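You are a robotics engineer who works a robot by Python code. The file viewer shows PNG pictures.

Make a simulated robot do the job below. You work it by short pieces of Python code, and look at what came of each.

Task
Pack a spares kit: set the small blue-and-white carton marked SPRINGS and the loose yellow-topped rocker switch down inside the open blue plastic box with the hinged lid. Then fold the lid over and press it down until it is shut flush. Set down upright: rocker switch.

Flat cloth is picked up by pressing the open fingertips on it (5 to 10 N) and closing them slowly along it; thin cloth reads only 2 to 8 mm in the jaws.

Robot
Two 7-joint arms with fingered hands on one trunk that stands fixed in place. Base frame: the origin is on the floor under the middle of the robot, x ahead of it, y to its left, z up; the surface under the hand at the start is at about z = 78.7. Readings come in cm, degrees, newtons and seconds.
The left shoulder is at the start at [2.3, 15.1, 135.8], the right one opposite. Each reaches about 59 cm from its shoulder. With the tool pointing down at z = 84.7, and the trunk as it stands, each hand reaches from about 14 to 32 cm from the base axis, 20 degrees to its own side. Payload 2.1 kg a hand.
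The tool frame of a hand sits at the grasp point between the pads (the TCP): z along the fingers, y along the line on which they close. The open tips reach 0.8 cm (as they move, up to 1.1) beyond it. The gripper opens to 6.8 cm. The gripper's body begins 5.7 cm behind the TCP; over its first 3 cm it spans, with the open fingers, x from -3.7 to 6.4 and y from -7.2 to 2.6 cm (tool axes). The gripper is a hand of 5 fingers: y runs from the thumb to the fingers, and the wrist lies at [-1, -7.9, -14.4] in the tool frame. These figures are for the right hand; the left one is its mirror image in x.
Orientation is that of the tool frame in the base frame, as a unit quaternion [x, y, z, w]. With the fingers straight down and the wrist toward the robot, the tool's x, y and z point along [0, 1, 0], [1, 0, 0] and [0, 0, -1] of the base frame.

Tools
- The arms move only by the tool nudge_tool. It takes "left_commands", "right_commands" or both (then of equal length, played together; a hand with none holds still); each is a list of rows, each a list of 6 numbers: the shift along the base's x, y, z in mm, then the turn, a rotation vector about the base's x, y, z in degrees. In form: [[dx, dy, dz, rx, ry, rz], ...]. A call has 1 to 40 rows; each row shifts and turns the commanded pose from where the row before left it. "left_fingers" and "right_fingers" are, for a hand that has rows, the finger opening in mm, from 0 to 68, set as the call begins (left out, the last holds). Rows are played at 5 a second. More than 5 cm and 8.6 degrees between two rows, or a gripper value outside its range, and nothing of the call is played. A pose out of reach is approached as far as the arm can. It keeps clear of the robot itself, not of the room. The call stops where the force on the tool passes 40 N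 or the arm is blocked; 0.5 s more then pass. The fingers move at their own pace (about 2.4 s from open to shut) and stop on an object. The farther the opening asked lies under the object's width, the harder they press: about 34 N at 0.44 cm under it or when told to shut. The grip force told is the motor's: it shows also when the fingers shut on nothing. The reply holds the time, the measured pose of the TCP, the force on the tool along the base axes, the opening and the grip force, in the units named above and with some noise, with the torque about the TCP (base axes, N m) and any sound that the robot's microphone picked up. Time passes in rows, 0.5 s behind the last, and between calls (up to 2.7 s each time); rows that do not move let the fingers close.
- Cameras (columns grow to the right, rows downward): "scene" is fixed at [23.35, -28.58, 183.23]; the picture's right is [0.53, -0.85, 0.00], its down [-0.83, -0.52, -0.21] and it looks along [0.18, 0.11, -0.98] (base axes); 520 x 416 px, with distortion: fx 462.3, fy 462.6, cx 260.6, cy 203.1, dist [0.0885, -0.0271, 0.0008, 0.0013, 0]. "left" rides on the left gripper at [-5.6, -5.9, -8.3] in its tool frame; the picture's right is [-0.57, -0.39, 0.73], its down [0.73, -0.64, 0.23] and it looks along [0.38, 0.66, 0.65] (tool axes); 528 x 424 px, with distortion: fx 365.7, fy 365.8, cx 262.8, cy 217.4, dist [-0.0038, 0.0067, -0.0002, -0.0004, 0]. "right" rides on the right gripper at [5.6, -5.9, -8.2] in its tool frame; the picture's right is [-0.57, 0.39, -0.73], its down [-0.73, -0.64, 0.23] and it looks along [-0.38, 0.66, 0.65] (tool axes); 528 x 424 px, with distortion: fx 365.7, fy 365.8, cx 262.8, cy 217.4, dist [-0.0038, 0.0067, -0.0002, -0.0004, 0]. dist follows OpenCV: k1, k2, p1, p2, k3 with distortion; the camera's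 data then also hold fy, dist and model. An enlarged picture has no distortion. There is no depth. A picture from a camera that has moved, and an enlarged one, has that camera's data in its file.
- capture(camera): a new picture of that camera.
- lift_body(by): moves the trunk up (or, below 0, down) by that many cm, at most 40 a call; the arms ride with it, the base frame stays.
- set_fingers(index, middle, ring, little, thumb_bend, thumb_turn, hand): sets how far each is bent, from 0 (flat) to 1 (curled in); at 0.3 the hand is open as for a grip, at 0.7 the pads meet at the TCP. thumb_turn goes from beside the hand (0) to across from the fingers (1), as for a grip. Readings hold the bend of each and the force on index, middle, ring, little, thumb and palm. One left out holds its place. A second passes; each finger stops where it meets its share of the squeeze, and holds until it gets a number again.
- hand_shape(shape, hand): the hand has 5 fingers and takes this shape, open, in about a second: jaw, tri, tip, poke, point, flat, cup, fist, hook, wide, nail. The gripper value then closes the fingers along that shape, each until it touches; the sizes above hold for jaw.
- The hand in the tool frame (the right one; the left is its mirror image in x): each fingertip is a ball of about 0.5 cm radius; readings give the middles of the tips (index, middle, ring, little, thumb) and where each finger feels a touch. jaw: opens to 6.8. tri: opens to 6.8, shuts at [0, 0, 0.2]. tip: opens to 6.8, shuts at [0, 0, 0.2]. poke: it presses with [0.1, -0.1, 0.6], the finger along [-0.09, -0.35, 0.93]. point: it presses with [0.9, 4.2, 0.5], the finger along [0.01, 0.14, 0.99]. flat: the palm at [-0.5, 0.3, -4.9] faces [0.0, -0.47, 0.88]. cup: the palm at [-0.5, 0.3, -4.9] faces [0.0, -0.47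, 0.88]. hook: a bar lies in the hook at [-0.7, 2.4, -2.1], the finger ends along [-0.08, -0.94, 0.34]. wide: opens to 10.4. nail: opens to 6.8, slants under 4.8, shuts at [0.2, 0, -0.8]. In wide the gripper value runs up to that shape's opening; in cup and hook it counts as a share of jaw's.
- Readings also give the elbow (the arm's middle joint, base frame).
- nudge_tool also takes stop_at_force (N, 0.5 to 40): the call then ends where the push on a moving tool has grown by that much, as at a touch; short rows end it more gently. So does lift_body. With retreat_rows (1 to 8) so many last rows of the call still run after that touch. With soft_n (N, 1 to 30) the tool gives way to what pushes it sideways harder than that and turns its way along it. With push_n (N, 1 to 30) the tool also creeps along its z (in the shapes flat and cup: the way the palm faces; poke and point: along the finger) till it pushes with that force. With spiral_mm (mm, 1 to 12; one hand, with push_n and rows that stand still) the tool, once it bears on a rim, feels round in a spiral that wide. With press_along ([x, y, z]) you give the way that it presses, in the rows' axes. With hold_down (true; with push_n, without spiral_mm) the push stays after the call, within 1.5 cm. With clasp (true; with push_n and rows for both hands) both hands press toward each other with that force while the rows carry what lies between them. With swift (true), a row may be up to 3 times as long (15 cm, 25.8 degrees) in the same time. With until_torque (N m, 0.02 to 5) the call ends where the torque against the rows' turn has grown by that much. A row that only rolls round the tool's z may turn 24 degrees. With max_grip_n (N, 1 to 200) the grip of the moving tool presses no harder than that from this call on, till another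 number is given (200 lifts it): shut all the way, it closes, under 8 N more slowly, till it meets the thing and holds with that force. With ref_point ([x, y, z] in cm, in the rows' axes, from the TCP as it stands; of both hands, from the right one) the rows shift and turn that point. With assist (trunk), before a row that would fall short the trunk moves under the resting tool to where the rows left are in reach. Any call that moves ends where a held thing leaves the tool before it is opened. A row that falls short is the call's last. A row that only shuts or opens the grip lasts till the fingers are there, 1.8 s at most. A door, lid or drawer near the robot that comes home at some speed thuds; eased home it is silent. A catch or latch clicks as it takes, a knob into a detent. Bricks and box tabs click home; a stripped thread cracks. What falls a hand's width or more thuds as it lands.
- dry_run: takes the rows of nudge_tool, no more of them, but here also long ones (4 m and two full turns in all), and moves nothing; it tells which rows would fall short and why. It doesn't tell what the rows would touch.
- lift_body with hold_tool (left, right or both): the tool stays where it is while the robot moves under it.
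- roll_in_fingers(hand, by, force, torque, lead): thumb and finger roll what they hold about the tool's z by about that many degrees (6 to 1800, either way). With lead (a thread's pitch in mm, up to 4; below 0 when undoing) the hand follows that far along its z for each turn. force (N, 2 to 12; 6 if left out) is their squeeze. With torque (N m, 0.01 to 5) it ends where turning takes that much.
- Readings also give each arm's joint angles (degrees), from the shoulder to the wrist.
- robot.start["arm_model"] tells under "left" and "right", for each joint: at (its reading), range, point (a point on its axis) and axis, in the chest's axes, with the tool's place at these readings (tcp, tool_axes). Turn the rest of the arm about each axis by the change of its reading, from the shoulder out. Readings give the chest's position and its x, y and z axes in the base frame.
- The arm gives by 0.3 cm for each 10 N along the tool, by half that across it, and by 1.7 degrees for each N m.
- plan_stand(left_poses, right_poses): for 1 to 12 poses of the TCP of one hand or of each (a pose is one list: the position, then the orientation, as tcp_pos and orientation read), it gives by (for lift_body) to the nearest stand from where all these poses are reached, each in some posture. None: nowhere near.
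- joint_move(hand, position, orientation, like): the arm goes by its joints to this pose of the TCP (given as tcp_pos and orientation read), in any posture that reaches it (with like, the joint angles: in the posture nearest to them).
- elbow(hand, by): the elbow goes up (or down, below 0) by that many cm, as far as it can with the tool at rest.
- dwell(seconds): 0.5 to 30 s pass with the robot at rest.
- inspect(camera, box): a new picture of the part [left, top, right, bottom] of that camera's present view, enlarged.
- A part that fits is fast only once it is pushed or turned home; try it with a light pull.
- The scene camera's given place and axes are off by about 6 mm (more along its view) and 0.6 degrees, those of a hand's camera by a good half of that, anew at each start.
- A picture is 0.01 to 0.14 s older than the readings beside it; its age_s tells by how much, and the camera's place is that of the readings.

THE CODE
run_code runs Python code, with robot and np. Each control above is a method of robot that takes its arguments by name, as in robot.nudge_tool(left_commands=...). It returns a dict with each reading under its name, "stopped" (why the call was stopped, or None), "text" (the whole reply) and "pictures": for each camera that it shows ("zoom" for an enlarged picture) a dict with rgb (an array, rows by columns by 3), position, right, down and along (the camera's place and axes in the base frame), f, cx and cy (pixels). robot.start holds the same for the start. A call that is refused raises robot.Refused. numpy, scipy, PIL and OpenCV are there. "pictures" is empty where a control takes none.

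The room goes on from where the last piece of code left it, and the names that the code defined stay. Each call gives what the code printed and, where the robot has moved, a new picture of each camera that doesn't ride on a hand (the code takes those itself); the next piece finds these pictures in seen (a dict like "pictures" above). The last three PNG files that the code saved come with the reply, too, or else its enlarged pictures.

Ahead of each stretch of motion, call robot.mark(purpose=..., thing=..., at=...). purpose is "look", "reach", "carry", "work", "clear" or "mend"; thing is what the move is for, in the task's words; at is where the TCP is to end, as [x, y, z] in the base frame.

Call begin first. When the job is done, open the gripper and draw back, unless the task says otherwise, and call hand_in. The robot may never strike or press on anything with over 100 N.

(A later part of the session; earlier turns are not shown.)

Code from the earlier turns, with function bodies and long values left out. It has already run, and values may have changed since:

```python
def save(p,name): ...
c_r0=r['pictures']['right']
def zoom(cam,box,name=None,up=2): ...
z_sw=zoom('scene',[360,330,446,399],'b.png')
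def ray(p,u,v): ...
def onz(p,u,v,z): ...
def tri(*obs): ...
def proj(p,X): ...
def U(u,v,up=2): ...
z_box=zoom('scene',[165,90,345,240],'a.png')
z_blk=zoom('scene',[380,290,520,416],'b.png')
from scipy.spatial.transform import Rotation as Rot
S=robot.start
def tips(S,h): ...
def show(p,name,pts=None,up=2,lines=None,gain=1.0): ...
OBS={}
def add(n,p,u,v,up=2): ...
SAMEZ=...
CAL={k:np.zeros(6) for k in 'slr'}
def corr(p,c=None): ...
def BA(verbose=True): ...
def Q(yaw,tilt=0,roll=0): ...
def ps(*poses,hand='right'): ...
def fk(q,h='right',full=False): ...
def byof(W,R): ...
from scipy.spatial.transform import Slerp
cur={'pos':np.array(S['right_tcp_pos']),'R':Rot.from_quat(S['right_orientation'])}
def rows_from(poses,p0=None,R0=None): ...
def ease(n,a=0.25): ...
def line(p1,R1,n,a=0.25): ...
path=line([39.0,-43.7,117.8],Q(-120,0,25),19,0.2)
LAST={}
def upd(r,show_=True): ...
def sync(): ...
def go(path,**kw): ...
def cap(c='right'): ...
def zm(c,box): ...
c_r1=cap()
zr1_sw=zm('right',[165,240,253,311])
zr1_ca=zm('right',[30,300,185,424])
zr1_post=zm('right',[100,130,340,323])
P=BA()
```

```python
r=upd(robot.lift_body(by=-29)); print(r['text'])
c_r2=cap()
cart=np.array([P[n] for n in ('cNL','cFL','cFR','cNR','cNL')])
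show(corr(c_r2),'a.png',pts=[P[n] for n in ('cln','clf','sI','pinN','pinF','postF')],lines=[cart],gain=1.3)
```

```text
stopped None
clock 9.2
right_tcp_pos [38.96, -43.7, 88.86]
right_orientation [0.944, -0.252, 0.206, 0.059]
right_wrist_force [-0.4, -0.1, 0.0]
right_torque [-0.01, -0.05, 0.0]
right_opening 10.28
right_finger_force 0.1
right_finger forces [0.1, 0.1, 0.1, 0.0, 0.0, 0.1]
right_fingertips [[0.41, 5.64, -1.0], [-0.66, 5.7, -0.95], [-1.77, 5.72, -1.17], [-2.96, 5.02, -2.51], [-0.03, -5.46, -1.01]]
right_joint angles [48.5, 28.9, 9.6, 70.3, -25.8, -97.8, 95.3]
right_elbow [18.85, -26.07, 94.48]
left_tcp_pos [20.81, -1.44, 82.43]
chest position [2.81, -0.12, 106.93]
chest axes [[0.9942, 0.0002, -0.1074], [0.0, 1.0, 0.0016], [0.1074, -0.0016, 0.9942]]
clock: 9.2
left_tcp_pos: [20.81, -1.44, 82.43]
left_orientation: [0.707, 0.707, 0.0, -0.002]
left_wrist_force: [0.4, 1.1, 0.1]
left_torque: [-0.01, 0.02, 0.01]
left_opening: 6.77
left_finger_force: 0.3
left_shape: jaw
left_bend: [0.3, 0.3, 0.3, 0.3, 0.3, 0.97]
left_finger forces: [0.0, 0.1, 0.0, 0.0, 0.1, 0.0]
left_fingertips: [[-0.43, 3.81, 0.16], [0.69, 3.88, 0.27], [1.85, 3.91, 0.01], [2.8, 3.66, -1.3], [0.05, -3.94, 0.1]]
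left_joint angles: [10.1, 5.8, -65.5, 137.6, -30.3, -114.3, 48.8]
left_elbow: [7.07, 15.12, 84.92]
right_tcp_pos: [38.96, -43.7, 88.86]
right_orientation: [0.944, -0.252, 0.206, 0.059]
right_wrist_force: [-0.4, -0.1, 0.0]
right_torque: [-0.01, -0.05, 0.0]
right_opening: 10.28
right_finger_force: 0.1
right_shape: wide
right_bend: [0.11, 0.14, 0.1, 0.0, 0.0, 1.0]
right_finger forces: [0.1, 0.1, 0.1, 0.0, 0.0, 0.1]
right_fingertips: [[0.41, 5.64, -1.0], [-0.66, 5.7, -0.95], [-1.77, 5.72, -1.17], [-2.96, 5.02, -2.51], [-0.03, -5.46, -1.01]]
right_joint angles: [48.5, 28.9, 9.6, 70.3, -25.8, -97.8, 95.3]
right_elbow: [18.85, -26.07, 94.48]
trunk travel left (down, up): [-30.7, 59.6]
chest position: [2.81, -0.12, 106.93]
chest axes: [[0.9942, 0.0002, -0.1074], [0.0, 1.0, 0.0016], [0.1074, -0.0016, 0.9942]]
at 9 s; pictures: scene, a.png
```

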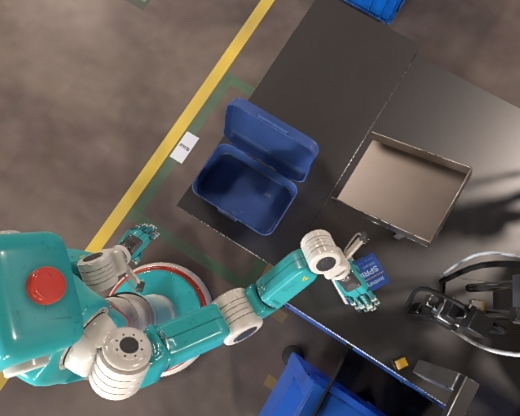

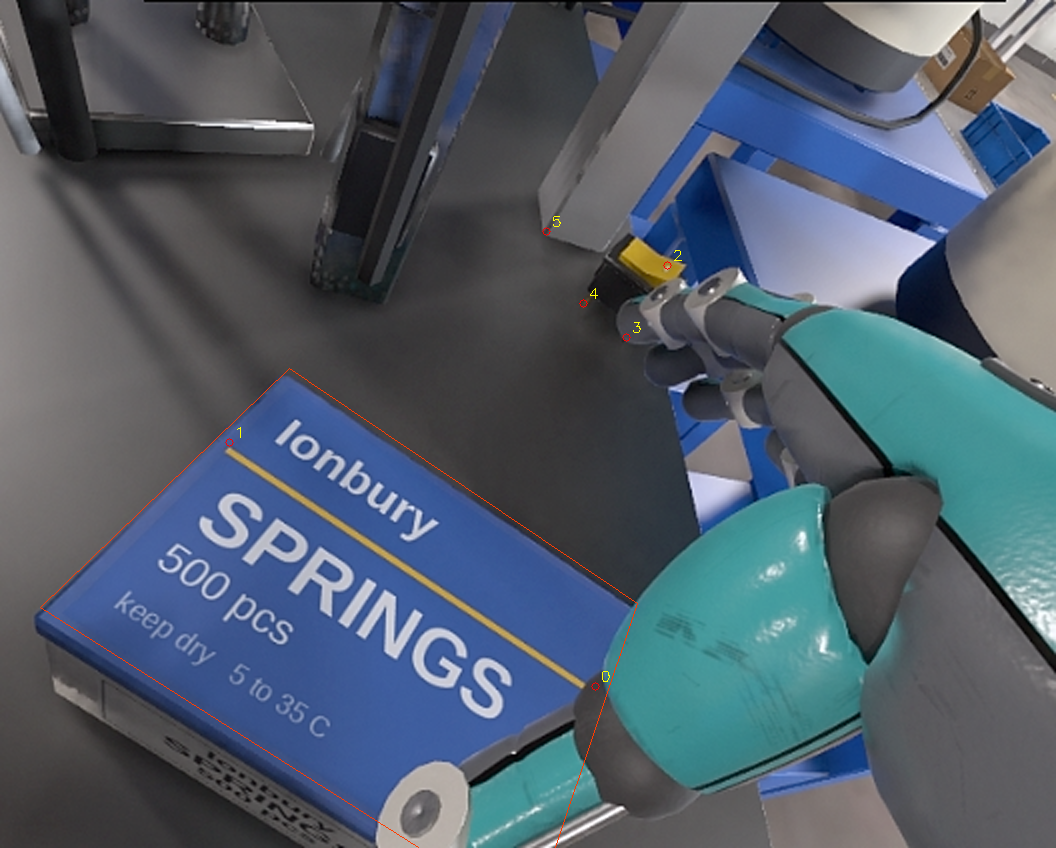

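```python
for n,uv in [('cFR',(286,376)),('cFL',(36,620)),('clf',(227,451)),('postF',(545,233)),('postN',(606,251))]: add(n,c_r2,*uv)
zr2_sw=zm('right',[262,95,350,166]); show(zr2_sw,'a.png',gain=1.8)
P=BA(False); print(CAL)
for n in ('cNL','cFL','cFR','cNR','cbNL','sNL','sFL','sFR','sNR','pinN','postN','h1_in','tabcorner'): print(n,P[n])
def intool(p,Sx,u,v,x):
    o,d=ray(corr(p),*U(u,v)); R=Rot.from_quat(Sx['right_orientation']).inv()
    o=R.apply(o-Sx['right_tcp_pos']); d=R.apply(d); return o+d*(x-o[0])/d[0]
for n,u,v,x in [('IP pin',415,732,0.5),('IP inner',430,688,0.3),('pad inner',345,748,0),('tip end',322,790,0),('prox inner',490,660,0),('MCP inner',570,628,0),('thenar',660,540,0),('thenar2',780,478,0),('idx DIP',583,370,.85),('idx PIP',645,350,.85),('idx DIP inner',595,422,.4),('idx PIP inner',660,418,.4),('idx prox inner',750,403,.4),('idx pad',555,413,.4)]:
    print(n,intool(c_r0,S,u,v,x))
p=zm('scene',[320,220,406,320]); show(p,'b.png')
c_l2=cap('left'); show(c_l2,'c.png',gain=1.5)
```

```text
{'s': array([ 0.2 ,  0.02, -0.71, -0.01,  0.22,  0.01]), 'l': array([ 0.24,  0.08, -0.34, -0.09,  0.13,  0.15]), 'r': array([ 0.05,  0.17, -0.46, -0.18, -0.25, -0.01])}
cNL [ 36.79 -38.57  84.67]
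cFL [ 45.52 -43.6   84.67]
cFR [ 42.03 -49.67  84.67]
cNR [ 33.37 -44.73  84.68]
cbNL [ 36.82 -38.7   80.47]
sNL [ 28.52 -57.65  83.17]
sFL [ 30.96 -59.4   83.17]
sFR [ 29.58 -61.31  83.17]
sNR [ 27.15 -59.56  83.17]
pinN [ 28.68 -58.07  80.47]
postN [ 28.98 -63.04  80.5 ]
h1_in [49.85 -9.01 84.54]
tabcorner [32.11 -1.23 79.93]
IP pin [ 0.5  -3.38 -1.24]
IP inner [ 0.3  -2.64 -0.78]
pad inner [ 0.   -3.38  0.79]
tip end [ 0.   -3.97  0.74]
prox inner [ 0.   -2.02 -1.26]
MCP inner [ 0.   -1.59 -2.44]
thenar [ 0.   -0.26 -3.35]
thenar2 [ 0.    0.49 -4.85]
idx DIP [ 0.85  3.51 -1.02]
idx PIP [ 0.85  3.41 -2.39]
idx DIP inner [ 0.4   2.4  -1.45]
idx PIP inner [ 0.4   1.95 -2.88]
idx prox inner [ 0.4   1.68 -4.41]
idx pad [ 0.4   3.14 -0.2 ]
at 9 s; pictures: a.png, b.png, c.png
```

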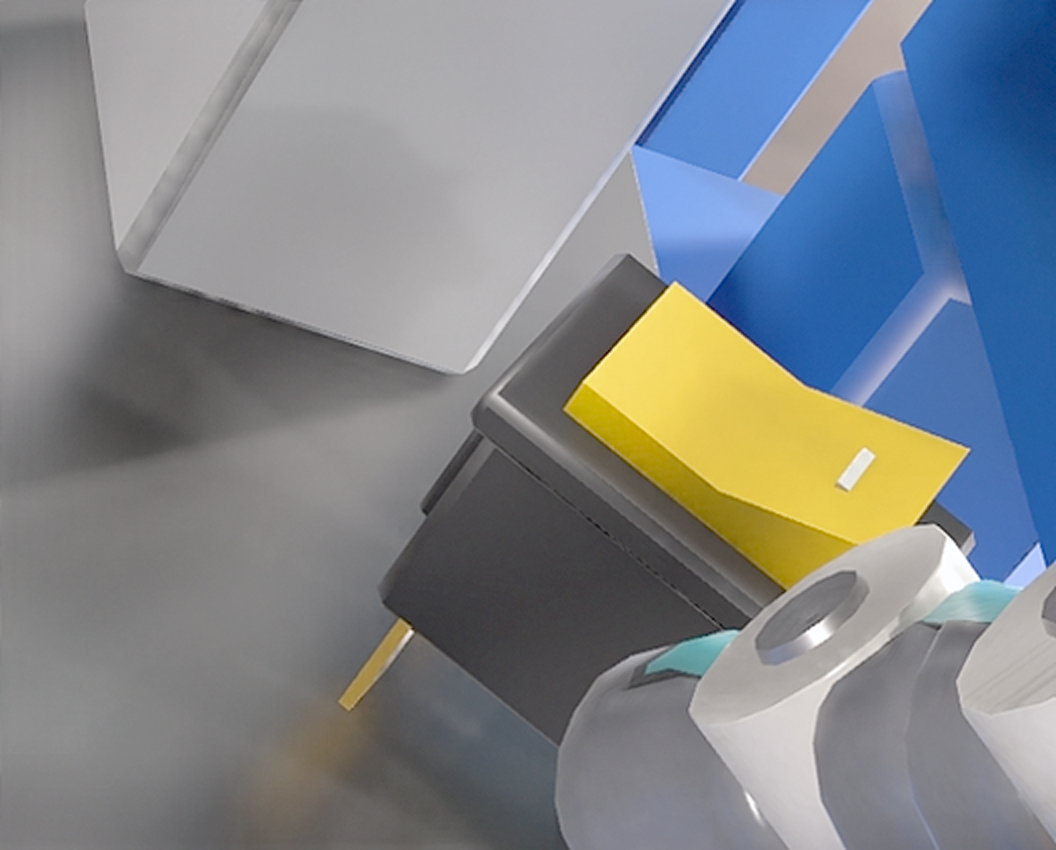

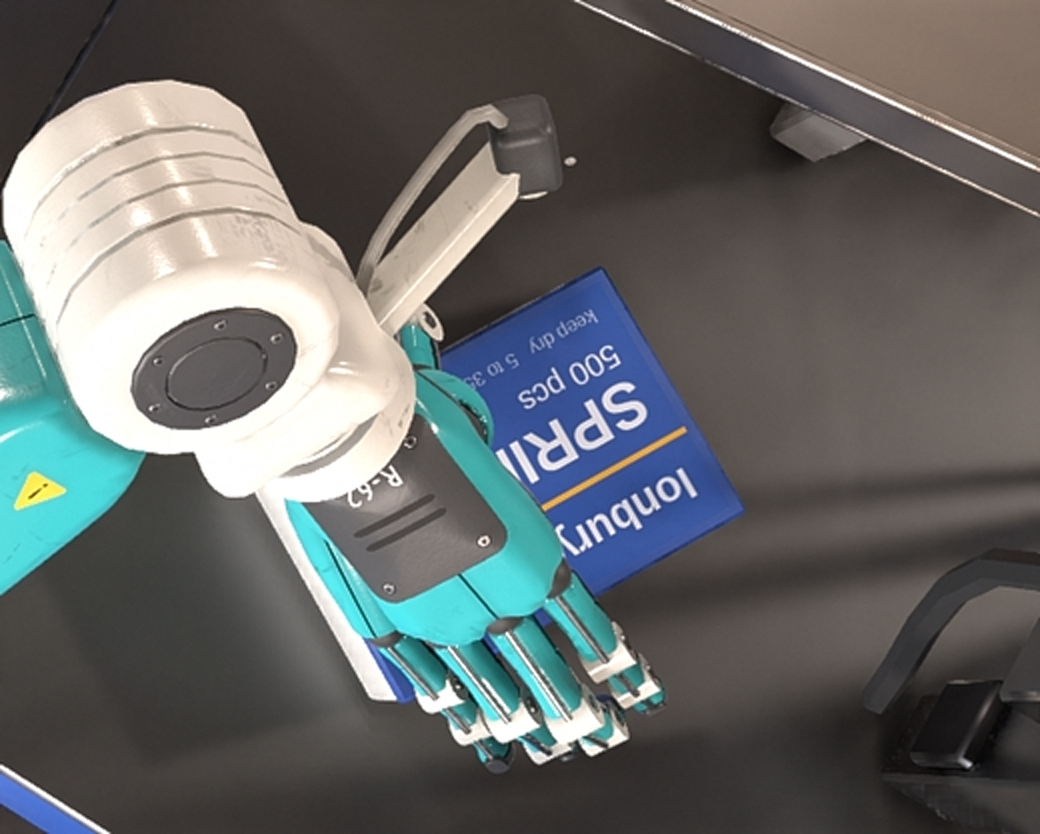

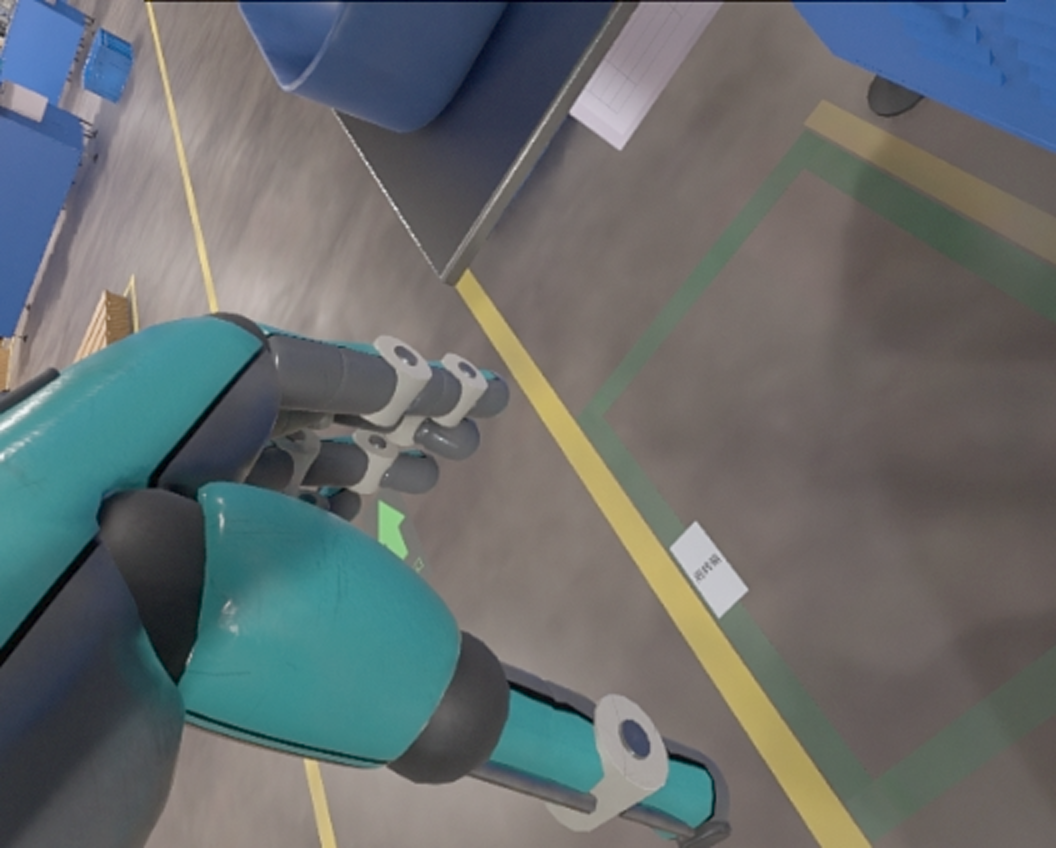

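```python
add('tabcorner',c_l2,442,277)
for n,uv in [('lab1',(670,548)),('lab2',(696,521)),('lab3',(748,590)),('lab4',(720,617))]: add(n,c_l2,*uv)
for n,uv in [('sI',(855,469)),('yFL',(584,381)),('yFR',(675,281)),('pinF',(344,707)),('sFL',(480,399)),('sFR',(627,254))]: add(n,zr2_sw,*uv)
P=BA(False); print(CAL)
for n in ('cNL','cFL','cFR','cNR','cbNL','sNL','sFL','sFR','sNR','pinN','postN','h1_out','h2_out','latchL','latchR','lidtabL','tabcorner'): print(n,P[n],tri(*[(corr(p),u,v) for p,u,v in OBS[n]])[1])
c=corr(z_box); zr=P['h1_in'][2]
print('rim',[onz(c,*U(*uv),zr)[:2] for uv in [(300,325),(185,495),(200,588),(540,795),(630,778),(745,595),(480,364),(630,452)]])
G1=np.array([39.98,-44.0,83.5]); RG1=Q(-119.8,0,25)
for yb in (-16.2,-9.5):
    print(robot.dry_run(right_commands=rows_from([(G1,RG1),(G1+[0,0,7],RG1),([41,-30,91],Q(-105,0,25)),([43.3,yb,90],Q(-90,0,25)),([43.3,yb,83.2],Q(-90,0,25))]))['text'])
```

```text
{'s': array([ 0.26,  0.16, -0.84,  0.09,  0.2 ,  0.1 ]), 'l': array([ 0.43,  0.14, -0.12, -0.05,  0.  ,  0.17]), 'r': array([-0.01,  0.19, -0.4 , -0.19, -0.25, -0.  ])}
cNL [ 36.81 -38.59  84.55] [0.01, 0.01]
cFL [ 45.55 -43.63  84.54] [0.02, 0.02, 0.05, 0.02]
cFR [ 42.06 -49.71  84.55] [0.01, 0.0, 0.0, 0.01]
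cNR [ 33.38 -44.76  84.55] [0.01, 0.0, 0.01]
cbNL [ 36.86 -38.73  80.28] [0.02, 0.02]
sNL [ 28.49 -57.74  82.89] [0.01, 0.01]
sFL [ 30.95 -59.5   82.88] [0.02, 0.03, 0.01]
sFR [ 29.55 -61.41  82.89] [0.01, 0.01, 0.01]
sNR [ 27.12 -59.66  82.89] [0.0, 0.0]
pinN [ 28.67 -58.13  80.27] [0.02, 0.02]
postN [ 28.96 -63.12  80.32] [0.04, 0.06, 0.07]
h1_out [49.97 -4.91 84.25] [0.06, 0.06]
h2_out [ 49.98 -20.74  84.25] [0.02, 0.02]
latchL [ 35.98 -10.43  84.25] [0.01, 0.01]
latchR [ 36.   -15.29  84.23] [0.06, 0.06]
lidtabL [54.19 -9.39 97.99] [0.04, 0.04]
tabcorner [32.19 -1.16 79.76] [0.04, 0.03, 0.01]
rim [array([47.31, -2.3 ]), array([38.89, -2.3 ]), array([36.02, -4.92]), array([ 36.12, -20.76]), array([ 38.55, -23.39]), array([ 47.22, -23.42]), array([49.78, -9.38]), array([ 49.83, -16.47])]
right hand would fall short: row 1, 2, 3, 4, 5 (row 1: the arm is stretched; short by 20.0 cm and 0.0 degrees; the last pose is in reach with the trunk moved by -15.0 cm; with assist the robot looks for a place from which the rows are in reach)
right fingertips at the last pose, as now bent (base frame): [[43.1, -21.6, 55.4], [42.1, -21.7, 54.8], [41.0, -21.7, 54.6], [39.4, -21.1, 55.3], [42.7, -10.5, 55.2]]
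right hand would fall short: row 1, 2, 3, 4, 5 (row 1: the arm is stretched; short by 20.0 cm and 0.0 degrees; the last pose is in reach with the trunk moved by -20.0 cm; with assist the robot looks for a place from which the rows are in reach)
right fingertips at the last pose, as now bent (base frame): [[43.1, -14.9, 55.4], [42.1, -15.0, 54.8], [41.0, -15.0, 54.6], [39.4, -14.4, 55.3], [42.7, -3.8, 55.2]]
at 9 s; pictures: scene
```

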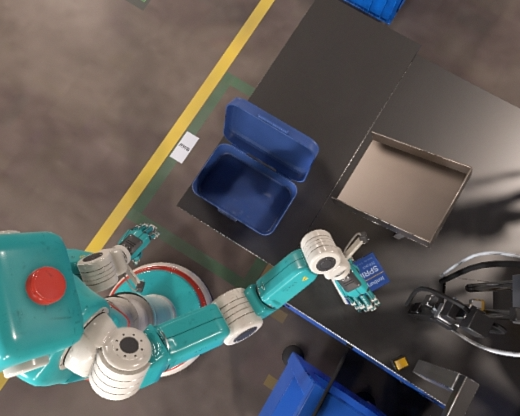

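```python
sync()
def go(path,**kw):
    assert np.linalg.norm(cur['pos']-LAST['right_tcp_pos'])<1.0
    r=robot.nudge_tool(right_commands=rows_from(path),**kw); upd(r)
    if r['stopped'] or any(k in kw for k in ('push_n','soft_n')): sync()
    else: cur['pos']=np.array(path[-1][0],float); cur['R']=path[-1][1]
    return r
def lift(**kw):
    r=upd(robot.lift_body(**kw)); sync(); return r
G1=np.array([40.0,-44.03,83.3])
for yb in (-16.2,-9.5):
    print(robot.dry_run(right_commands=rows_from([(G1,RG1),(G1+[0,0,7],RG1),([41,-30,91],Q(-105,0,25)),([43.3,yb,90],Q(-90,0,25)),([43.3,yb,83.0],Q(-90,0,25))]))['text'])
```

```text
every row is in reach
right fingertips at the last pose, as now bent (base frame): [[43.1, -21.6, 84.1], [42.2, -21.7, 83.5], [41.0, -21.7, 83.3], [39.4, -21.1, 84.0], [42.8, -10.5, 83.9]]
every row is in reach
right fingertips at the last pose, as now bent (base frame): [[43.1, -14.9, 84.1], [42.2, -15.0, 83.5], [41.0, -15.0, 83.3], [39.4, -14.4, 84.0], [42.8, -3.8, 83.9]]
at 9 s; pictures: scene
```

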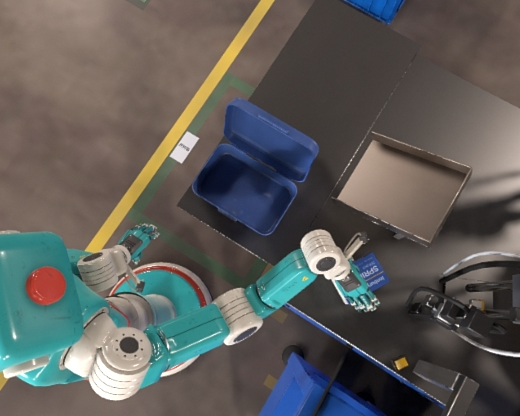

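```python
G1=np.array([40.0,-44.03,83.4])
r=go(line(G1,RG1,7),stop_at_force=6)
if not r['stopped']:
    r=go([(G1,RG1)]*3,right_fingers=55,max_grip_n=14)
    print(r['text'])
c_r3=cap(); show(corr(c_r3),'a.png',lines=[np.array([P[n] for n in ('cNL','cFL','cFR','cNR')])],pts=tips(LAST,'right'),gain=1.3)
```

```text
stopped None
clock 12.6
right_tcp_pos [39.94, -43.79, 83.4]
right_orientation [0.943, -0.253, 0.21, 0.055]
right_wrist_force [0.1, -0.4, -0.3]
right_torque [-0.01, 0.02, -0.03]
right_opening 10.28
right_finger_force 0.1
right_finger forces [0.0, 0.1, 0.0, 0.0, 0.0, 0.0]
right_fingertips [[0.41, 5.64, -1.0], [-0.66, 5.7, -0.95], [-1.77, 5.72, -1.17], [-2.96, 5.02, -2.51], [-0.03, -5.46, -1.01]]
right_joint angles [47.3, 26.7, 9.4, 57.8, -26.7, -85.9, 103.0]
right_elbow [19.02, -25.3, 93.78]
left_tcp_pos [20.77, -1.47, 82.44]
chest position [2.81, -0.12, 106.93]
chest axes [[0.9942, 0.0002, -0.1074], [0.0, 1.0, 0.0016], [0.1074, -0.0016, 0.9942]]
* right joints allow a turn about the tool's z of [20.0, -110.0]
stopped None
clock 14.3
right_tcp_pos [40.01, -43.82, 83.54]
right_orientation [0.943, -0.252, 0.211, 0.053]
right_wrist_force [-0.8, 0.8, 2.5]
right_torque [-0.02, 0.03, 0.02]
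right_opening 6.8
right_finger_force 11.9
right_finger forces [8.1, 2.4, 1.7, 0.0, 12.6, 0.1]
right_fingertips [[0.36, 3.59, 0.21], [-0.65, 3.55, 0.35], [-1.78, 3.5, -0.01], [-2.83, 4.49, -1.77], [-0.04, -4.05, -0.01]]
right_joint angles [47.4, 26.7, 9.6, 57.8, -26.5, -85.8, 102.8]
right_elbow [19.02, -25.3, 93.78]
left_tcp_pos [20.77, -1.45, 82.44]
chest position [2.77, -0.08, 106.93]
chest axes [[0.9943, 0.0002, -0.107], [-0.0001, 1.0, 0.0012], [0.107, -0.0012, 0.9943]]
* left_mean force [0.07, -0.15, -0.01]
* right_mean force [-0.93, -0.46, 1.85]
* right_touch [[0.41, 3.17, -0.89], [-0.7, 3.17, 0.28], [-1.8, 3.26, 0.06], None, [0.14, -3.79, -1.07]]
* right joints allow a turn about the tool's z of [20.0, -110.0]
clock: 14.3
left_tcp_pos: [20.77, -1.45, 82.44]
left_orientation: [0.707, 0.707, 0.0, -0.002]
left_wrist_force: [0.6, 0.2, 0.3]
left_mean force: [0.07, -0.15, -0.01]
left_torque: [0.03, -0.02, 0.0]
left_opening: 6.77
left_finger_force: 0.1
left_shape: jaw
left_bend: [0.3, 0.3, 0.3, 0.3, 0.3, 0.97]
left_finger forces: [0.0, 0.0, 0.0, 0.1, 0.0, 0.0]
left_fingertips: [[-0.43, 3.81, 0.16], [0.69, 3.88, 0.27], [1.85, 3.91, 0.01], [2.8, 3.66, -1.3], [0.05, -3.94, 0.1]]
left_joint angles: [10.1, 5.9, -65.4, 137.4, -30.2, -114.1, 48.9]
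left_elbow: [7.15, 14.92, 84.67]
right_tcp_pos: [40.01, -43.82, 83.54]
right_orientation: [0.943, -0.252, 0.211, 0.053]
right_wrist_force: [-0.8, 0.8, 2.5]
right_mean force: [-0.93, -0.46, 1.85]
right_torque: [-0.02, 0.03, 0.02]
right_opening: 6.8
right_finger_force: 11.9
right_shape: wide
right_bend: [0.34, 0.34, 0.35, 0.14, 0.38, 0.97]
right_finger forces: [8.1, 2.4, 1.7, 0.0, 12.6, 0.1]
right_fingertips: [[0.36, 3.59, 0.21], [-0.65, 3.55, 0.35], [-1.78, 3.5, -0.01], [-2.83, 4.49, -1.77], [-0.04, -4.05, -0.01]]
right_touch: [[0.41, 3.17, -0.89], [-0.7, 3.17, 0.28], [-1.8, 3.26, 0.06], -, [0.14, -3.79, -1.07]]
right_joint angles: [47.4, 26.7, 9.6, 57.8, -26.5, -85.8, 102.8]
right_elbow: [19.02, -25.3, 93.78]
right joints allow a turn about the tool's z of: [20.0, -110.0]
trunk travel left (down, up): [-30.7, 59.6]
chest position: [2.77, -0.08, 106.93]
chest axes: [[0.9943, 0.0002, -0.107], [-0.0001, 1.0, 0.0012], [0.107, -0.0012, 0.9943]]
at 14 s; pictures: scene, a.png
```

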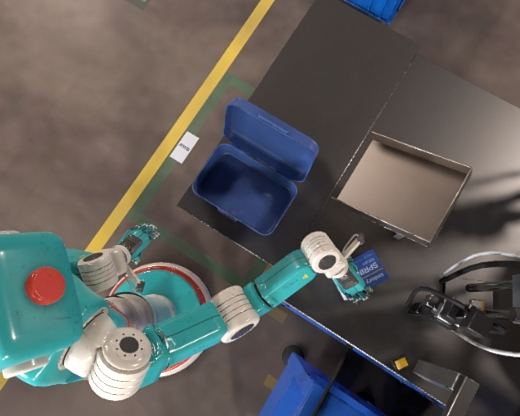

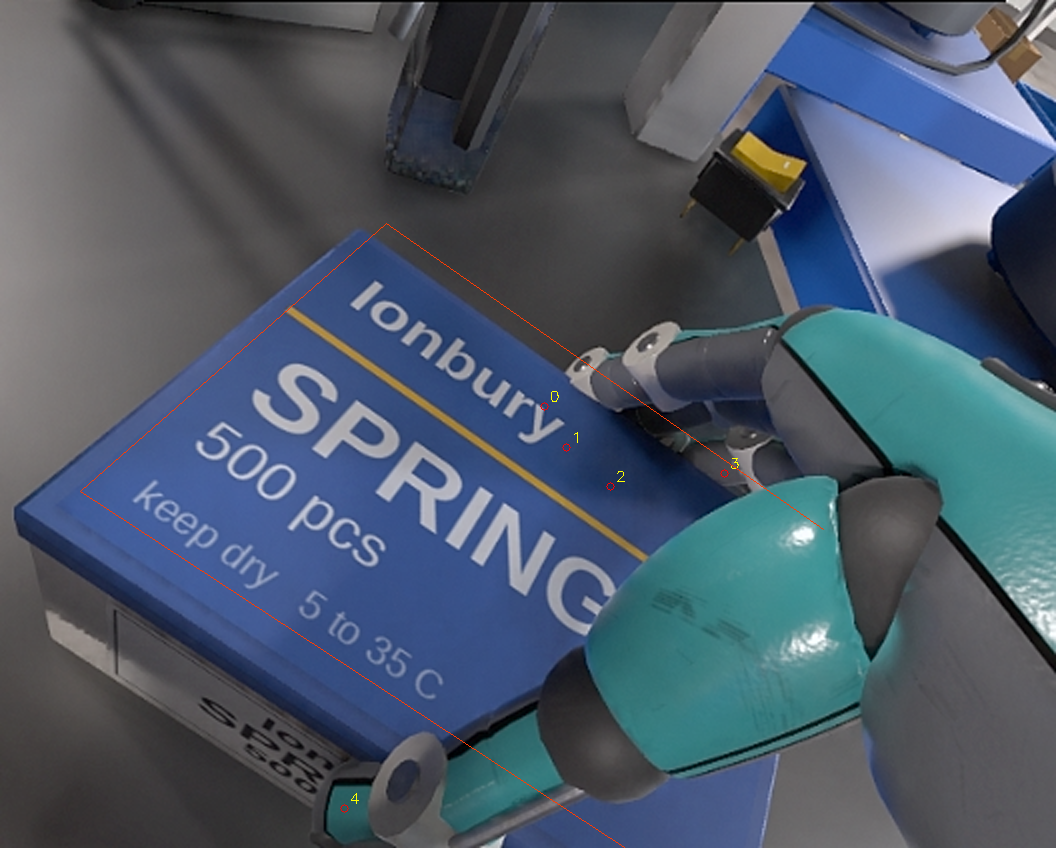

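```python
zr3_sw=zm('right',[310,50,420,138]); show(zr3_sw,'b.png',gain=1.8)
S3=dict(LAST)
robot.mark(purpose='carry',thing='carton marked SPRINGS',at=[43.3,-16.4,83.3])
r=go([(G1+[0,0,d],RG1) for d in (0.3,0.9,1.8,3.0)])
print(r['right_touch'])
c_r4=cap(); show(corr(c_r4),'a.png',pts=tips(LAST,'right'),gain=1.3)
```

```text
stopped None
clock 15.6
right_tcp_pos [39.83, -43.92, 86.38]
right_orientation [0.943, -0.253, 0.21, 0.053]
right_wrist_force [-0.1, 0.6, -1.8]
right_torque [-0.01, -0.01, 0.06]
right_opening 6.58
right_finger_force 14.0
right_finger forces [10.5, 5.5, 3.4, 0.0, 19.8, 0.1]
right_fingertips [[0.36, 3.59, 0.21], [-0.7, 3.6, 0.21], [-1.83, 3.59, 0.09], [-2.83, 4.49, -1.77], [0.0, -3.99, -0.03]]
right_joint angles [49.1, 27.5, 9.8, 63.0, -26.4, -91.5, 98.8]
right_elbow [19.13, -25.58, 94.2]
left_tcp_pos [20.78, -1.47, 82.44]
chest position [2.84, -0.15, 106.93]
chest axes [[0.9942, 0.0002, -0.1077], [0.0, 1.0, 0.0019], [0.1077, -0.0019, 0.9942]]
* right_touch [[0.45, 3.26, -0.85], [-0.68, 3.39, 0.2], [-1.83, 3.32, -0.02], None, [0.01, -3.71, -0.9]]
* right joints allow a turn about the tool's z of [30.0, -110.0]
[[0.45, 3.26, -0.85], [-0.68, 3.39, 0.2], [-1.83, 3.32, -0.02], None, [0.01, -3.71, -0.9]]
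at 16 s; pictures: scene, b.png, a.png
```

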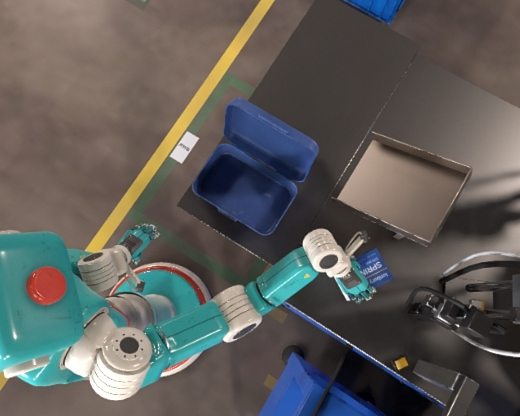

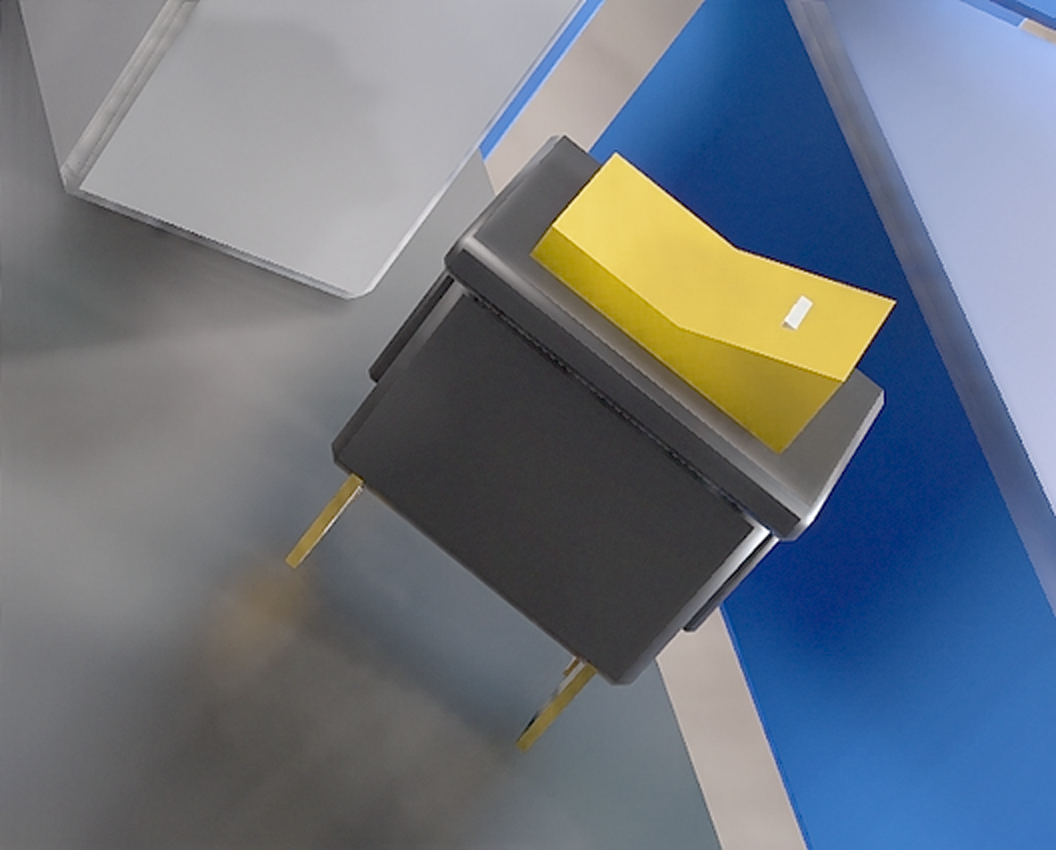

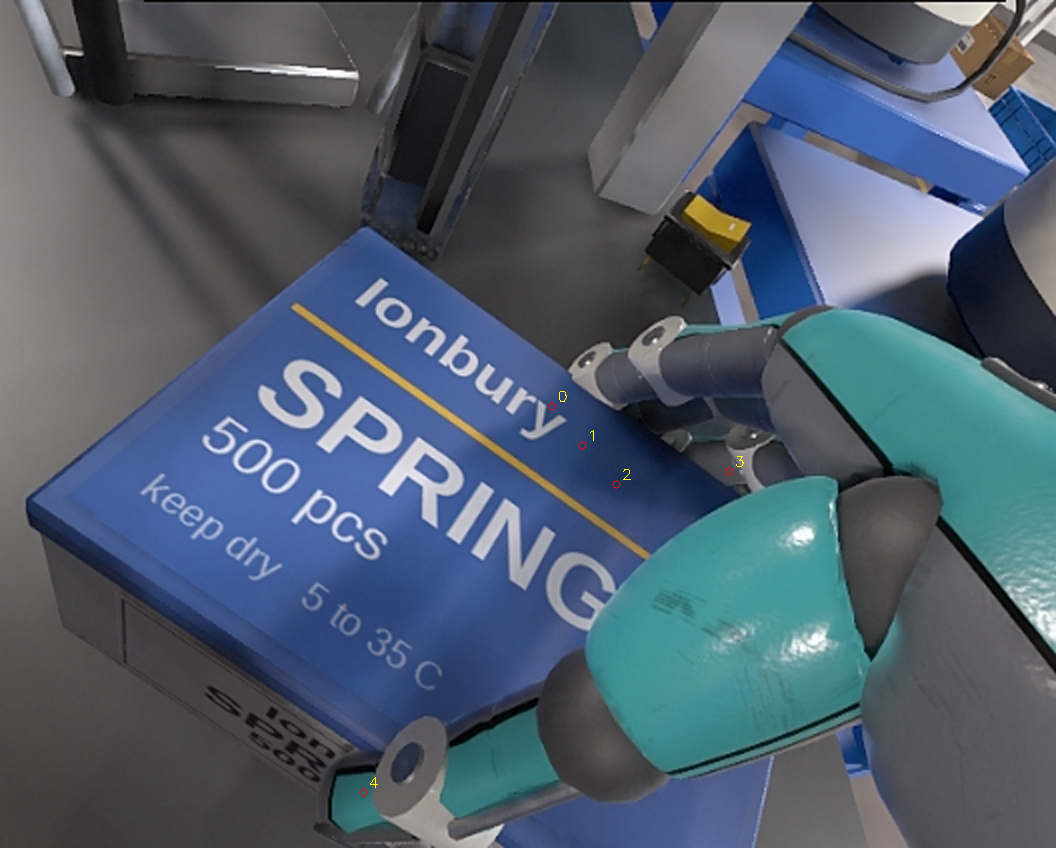

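```python
c=corr(c_r4); zt=87.3
FL=onz(c,*U(27,499),zt); FR=onz(c,*U(366,226),zt); a=onz(c,*U(294,306),zt); b=onz(c,*U(647,554),zt)
d=(a-b)/np.linalg.norm(a-b); cen=(FL+FR)/2-5.02*d
print(FL,FR,np.linalg.norm(FL-FR),np.degrees(np.arctan2(d[1],d[0])),cen,cen-LAST['right_tcp_pos'])
def spline(pts,Rs,n,a=0.25,w=0.25):
    pts=np.array([cur['pos']]+[np.array(p,float) for p in pts]); Rs=Rot.concatenate([cur['R']]+list(Rs))
    ang=np.array([np.degrees((Rs[i+1]*Rs[i].inv()).magnitude()) for i in range(len(pts)-1)])
    s=np.r_[0,np.cumsum(np.hypot(np.linalg.norm(np.diff(pts,axis=0),axis=1),w*ang))]; s/=s[-1]
    from scipy.interpolate import PchipInterpolator
    f=PchipInterpolator(s,pts); sl=Slerp(s,Rs)
    return [(f(min(t,1)),sl(min(t,1))) for t in ease(n,a)]
def chk(path):
    rows=np.array(rows_from(path)); print('max step',np.linalg.norm(rows[:,:3],axis=1).max(),np.linalg.norm(rows[:,3:],axis=1).max())
    t=robot.dry_run(right_commands=rows.tolist())['text']; print(t); return t.startswith('every')
dy=0.2-np.degrees(np.arctan2(d[1],d[0]))
off=Rot.from_euler('z',dy,degrees=True).apply(cen-LAST['right_tcp_pos'])
B1=np.array([42.93-off[0],-16.4-off[1],89.0]); RB1=Q(-119.8+dy,0,25); print(B1,dy)
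path=spline([[40.1,-41.5,89.6],[41.2,-29,91],[B1[0]-.2,B1[1]-1.5,90.3],B1],[Q(-117,0,25),Q(-103,0,25),RB1,RB1],14)
if chk(path) and abs(dy-30)<5:
    r=go(path)
    c_r5=cap(); show(corr(c_r5),'a.png',pts=[P[n] for n in ('h1_out','h1_in','h2_in','h2_out')],gain=1.3)
    z5=zm('scene',[185,120,325,250]); show(z5,'b.png',gain=1.3)
```

```text
[ 46.15 -43.54  87.3 ] [ 42.42 -49.68  87.3 ] 7.187126286181256 -30.81579618654575 [ 39.97 -44.04  87.3 ] [ 0.14 -0.12  0.92]
[ 42.74 -16.37  89.  ] 31.01579618654575
max step 30.207680338164597 3.540493377685754
every row is in reach
right fingertips at the last pose, as now bent (base frame): [[43.2, -19.8, 89.0], [42.2, -19.8, 88.5], [41.1, -19.8, 88.2], [39.4, -20.8, 89.4], [42.6, -12.2, 89.0]]
stopped None
clock 19.2
right_tcp_pos [42.62, -16.17, 89.06]
right_orientation [0.976, 0.008, 0.219, -0.005]
right_wrist_force [-0.1, -0.6, -2.7]
right_torque [0.03, 0.02, -0.02]
right_opening 6.1
right_finger_force 13.8
right_finger forces [10.8, 5.1, 3.1, 0.1, 18.8, 0.0]
right_fingertips [[0.36, 3.59, 0.21], [-0.77, 3.6, 0.27], [-1.83, 3.59, 0.09], [-2.83, 4.49, -1.77], [0.0, -4.2, 0.02]]
right_joint angles [41.9, -2.4, -14.5, 96.3, -37.9, -111.9, 90.8]
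right_elbow [18.98, -13.71, 90.5]
left_tcp_pos [20.78, -1.42, 82.44]
chest position [2.8, -0.17, 106.72]
chest axes [[0.9942, 0.0001, -0.1079], [0.0, 1.0, 0.0005], [0.1079, -0.0005, 0.9942]]
* right_touch [[0.42, 3.28, -0.94], [-0.69, 3.45, 0.32], [-1.87, 3.27, 0.0], None, [0.08, -3.7, -0.8]]
* right joints allow a turn about the tool's z of [120.0, -310.0]
at 19 s; pictures: scene, a.png, b.png
```

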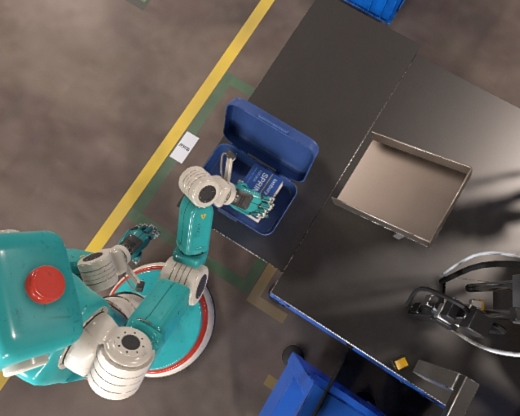

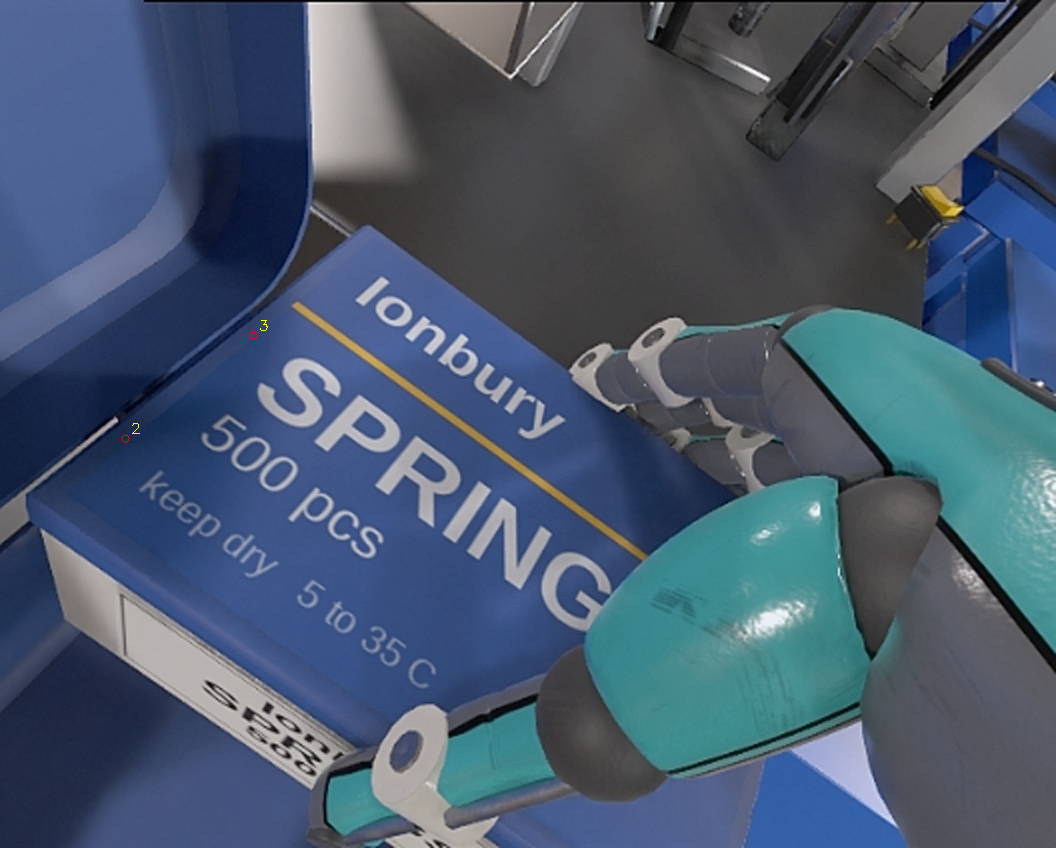

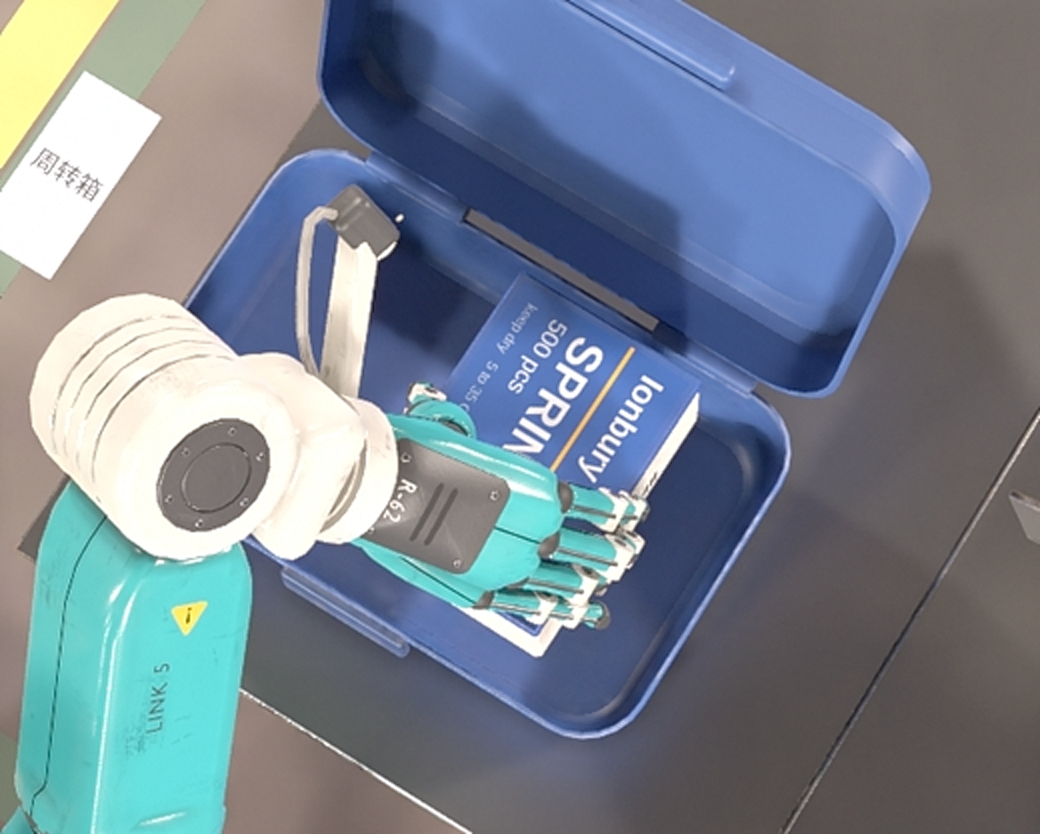

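```python
c=corr(z5)
nb=onz(c,*U(538,657),85.7); f1=onz(c,*U(527,275),89.95); f2=onz(c,*U(699,390),89.95); print(nb,f1,f2)
print(tri((c,*U(527,275)),(corr(c_r5),*U(26,497))),tri((c,*U(699,388)),(corr(c_r5),*U(366,225))))
assert nb[0]>37.2 and f1[0]<48.6
B2=np.array([42.85,-16.7,82.7])
path=[(cur['pos']+(B2-cur['pos'])*np.array([min(1,s*2),min(1,s*2),s]),RB1) for s in (0.08,0.2,0.35,0.5,0.62,0.72,0.78,0.82,0.86,0.89,0.92,0.95,0.975,1.0)]
r=go(path,stop_at_force=3.5)
c_r6=cap(); show(corr(c_r6),'a.png',pts=[P[n] for n in ('h1_out','h1_in','h2_in','h2_out')],gain=1.3)
z6=zm('scene',[185,120,325,250]); show(z6,'b.png',gain=1.3)
```

```text
[ 37.79 -19.52  85.7 ] [ 47.82 -12.84  89.95] [ 47.47 -19.71  89.95]
(array([ 47.85, -12.84,  90.06]), [0.06, 0.06]) (array([ 47.58, -19.69,  90.39]), [0.16, 0.16])
stopped stopped in row 10 (right hand): the force on the tool changed by as much as was asked; the commanded pose now lies on the row's line, as far along as the tool got
clock 22.3
right_tcp_pos [42.79, -16.54, 83.95]
right_orientation [0.976, 0.008, 0.217, -0.007]
right_wrist_force [0.4, -0.3, 0.4]
right_torque [0.06, 0.06, -0.01]
right_opening 6.16
right_finger_force 13.9
right_finger forces [11.4, 5.0, 3.0, 1.9, 20.9, 0.0]
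right_fingertips [[0.41, 3.5, 0.19], [-0.68, 3.59, 0.39], [-1.78, 3.53, 0.1], [-2.83, 4.17, -1.61], [0.05, -4.2, 0.05]]
right_joint angles [35.7, -1.0, -14.9, 91.2, -35.8, -103.0, 98.1]
right_elbow [17.59, -13.96, 88.7]
left_tcp_pos [20.78, -1.42, 82.44]
chest position [2.76, -0.17, 106.75]
chest axes [[0.9942, 0.0001, -0.1074], [0.0, 1.0, 0.0005], [0.1074, -0.0005, 0.9942]]
* right_touch [[0.43, 3.38, 0.0], [-0.69, 3.33, 0.37], [-1.84, 3.3, 0.16], [-2.97, 3.23, -2.39], [0.05, -3.64, -0.8]]
* right joints allow a turn about the tool's z of [110.0, -140.0]
* stopped in row 10 (right hand) the force on the tool changed by as much as was asked; the commanded pose now lies on the row's line, as far along as the tool got
at 22 s; pictures: scene, a.png, b.png
```

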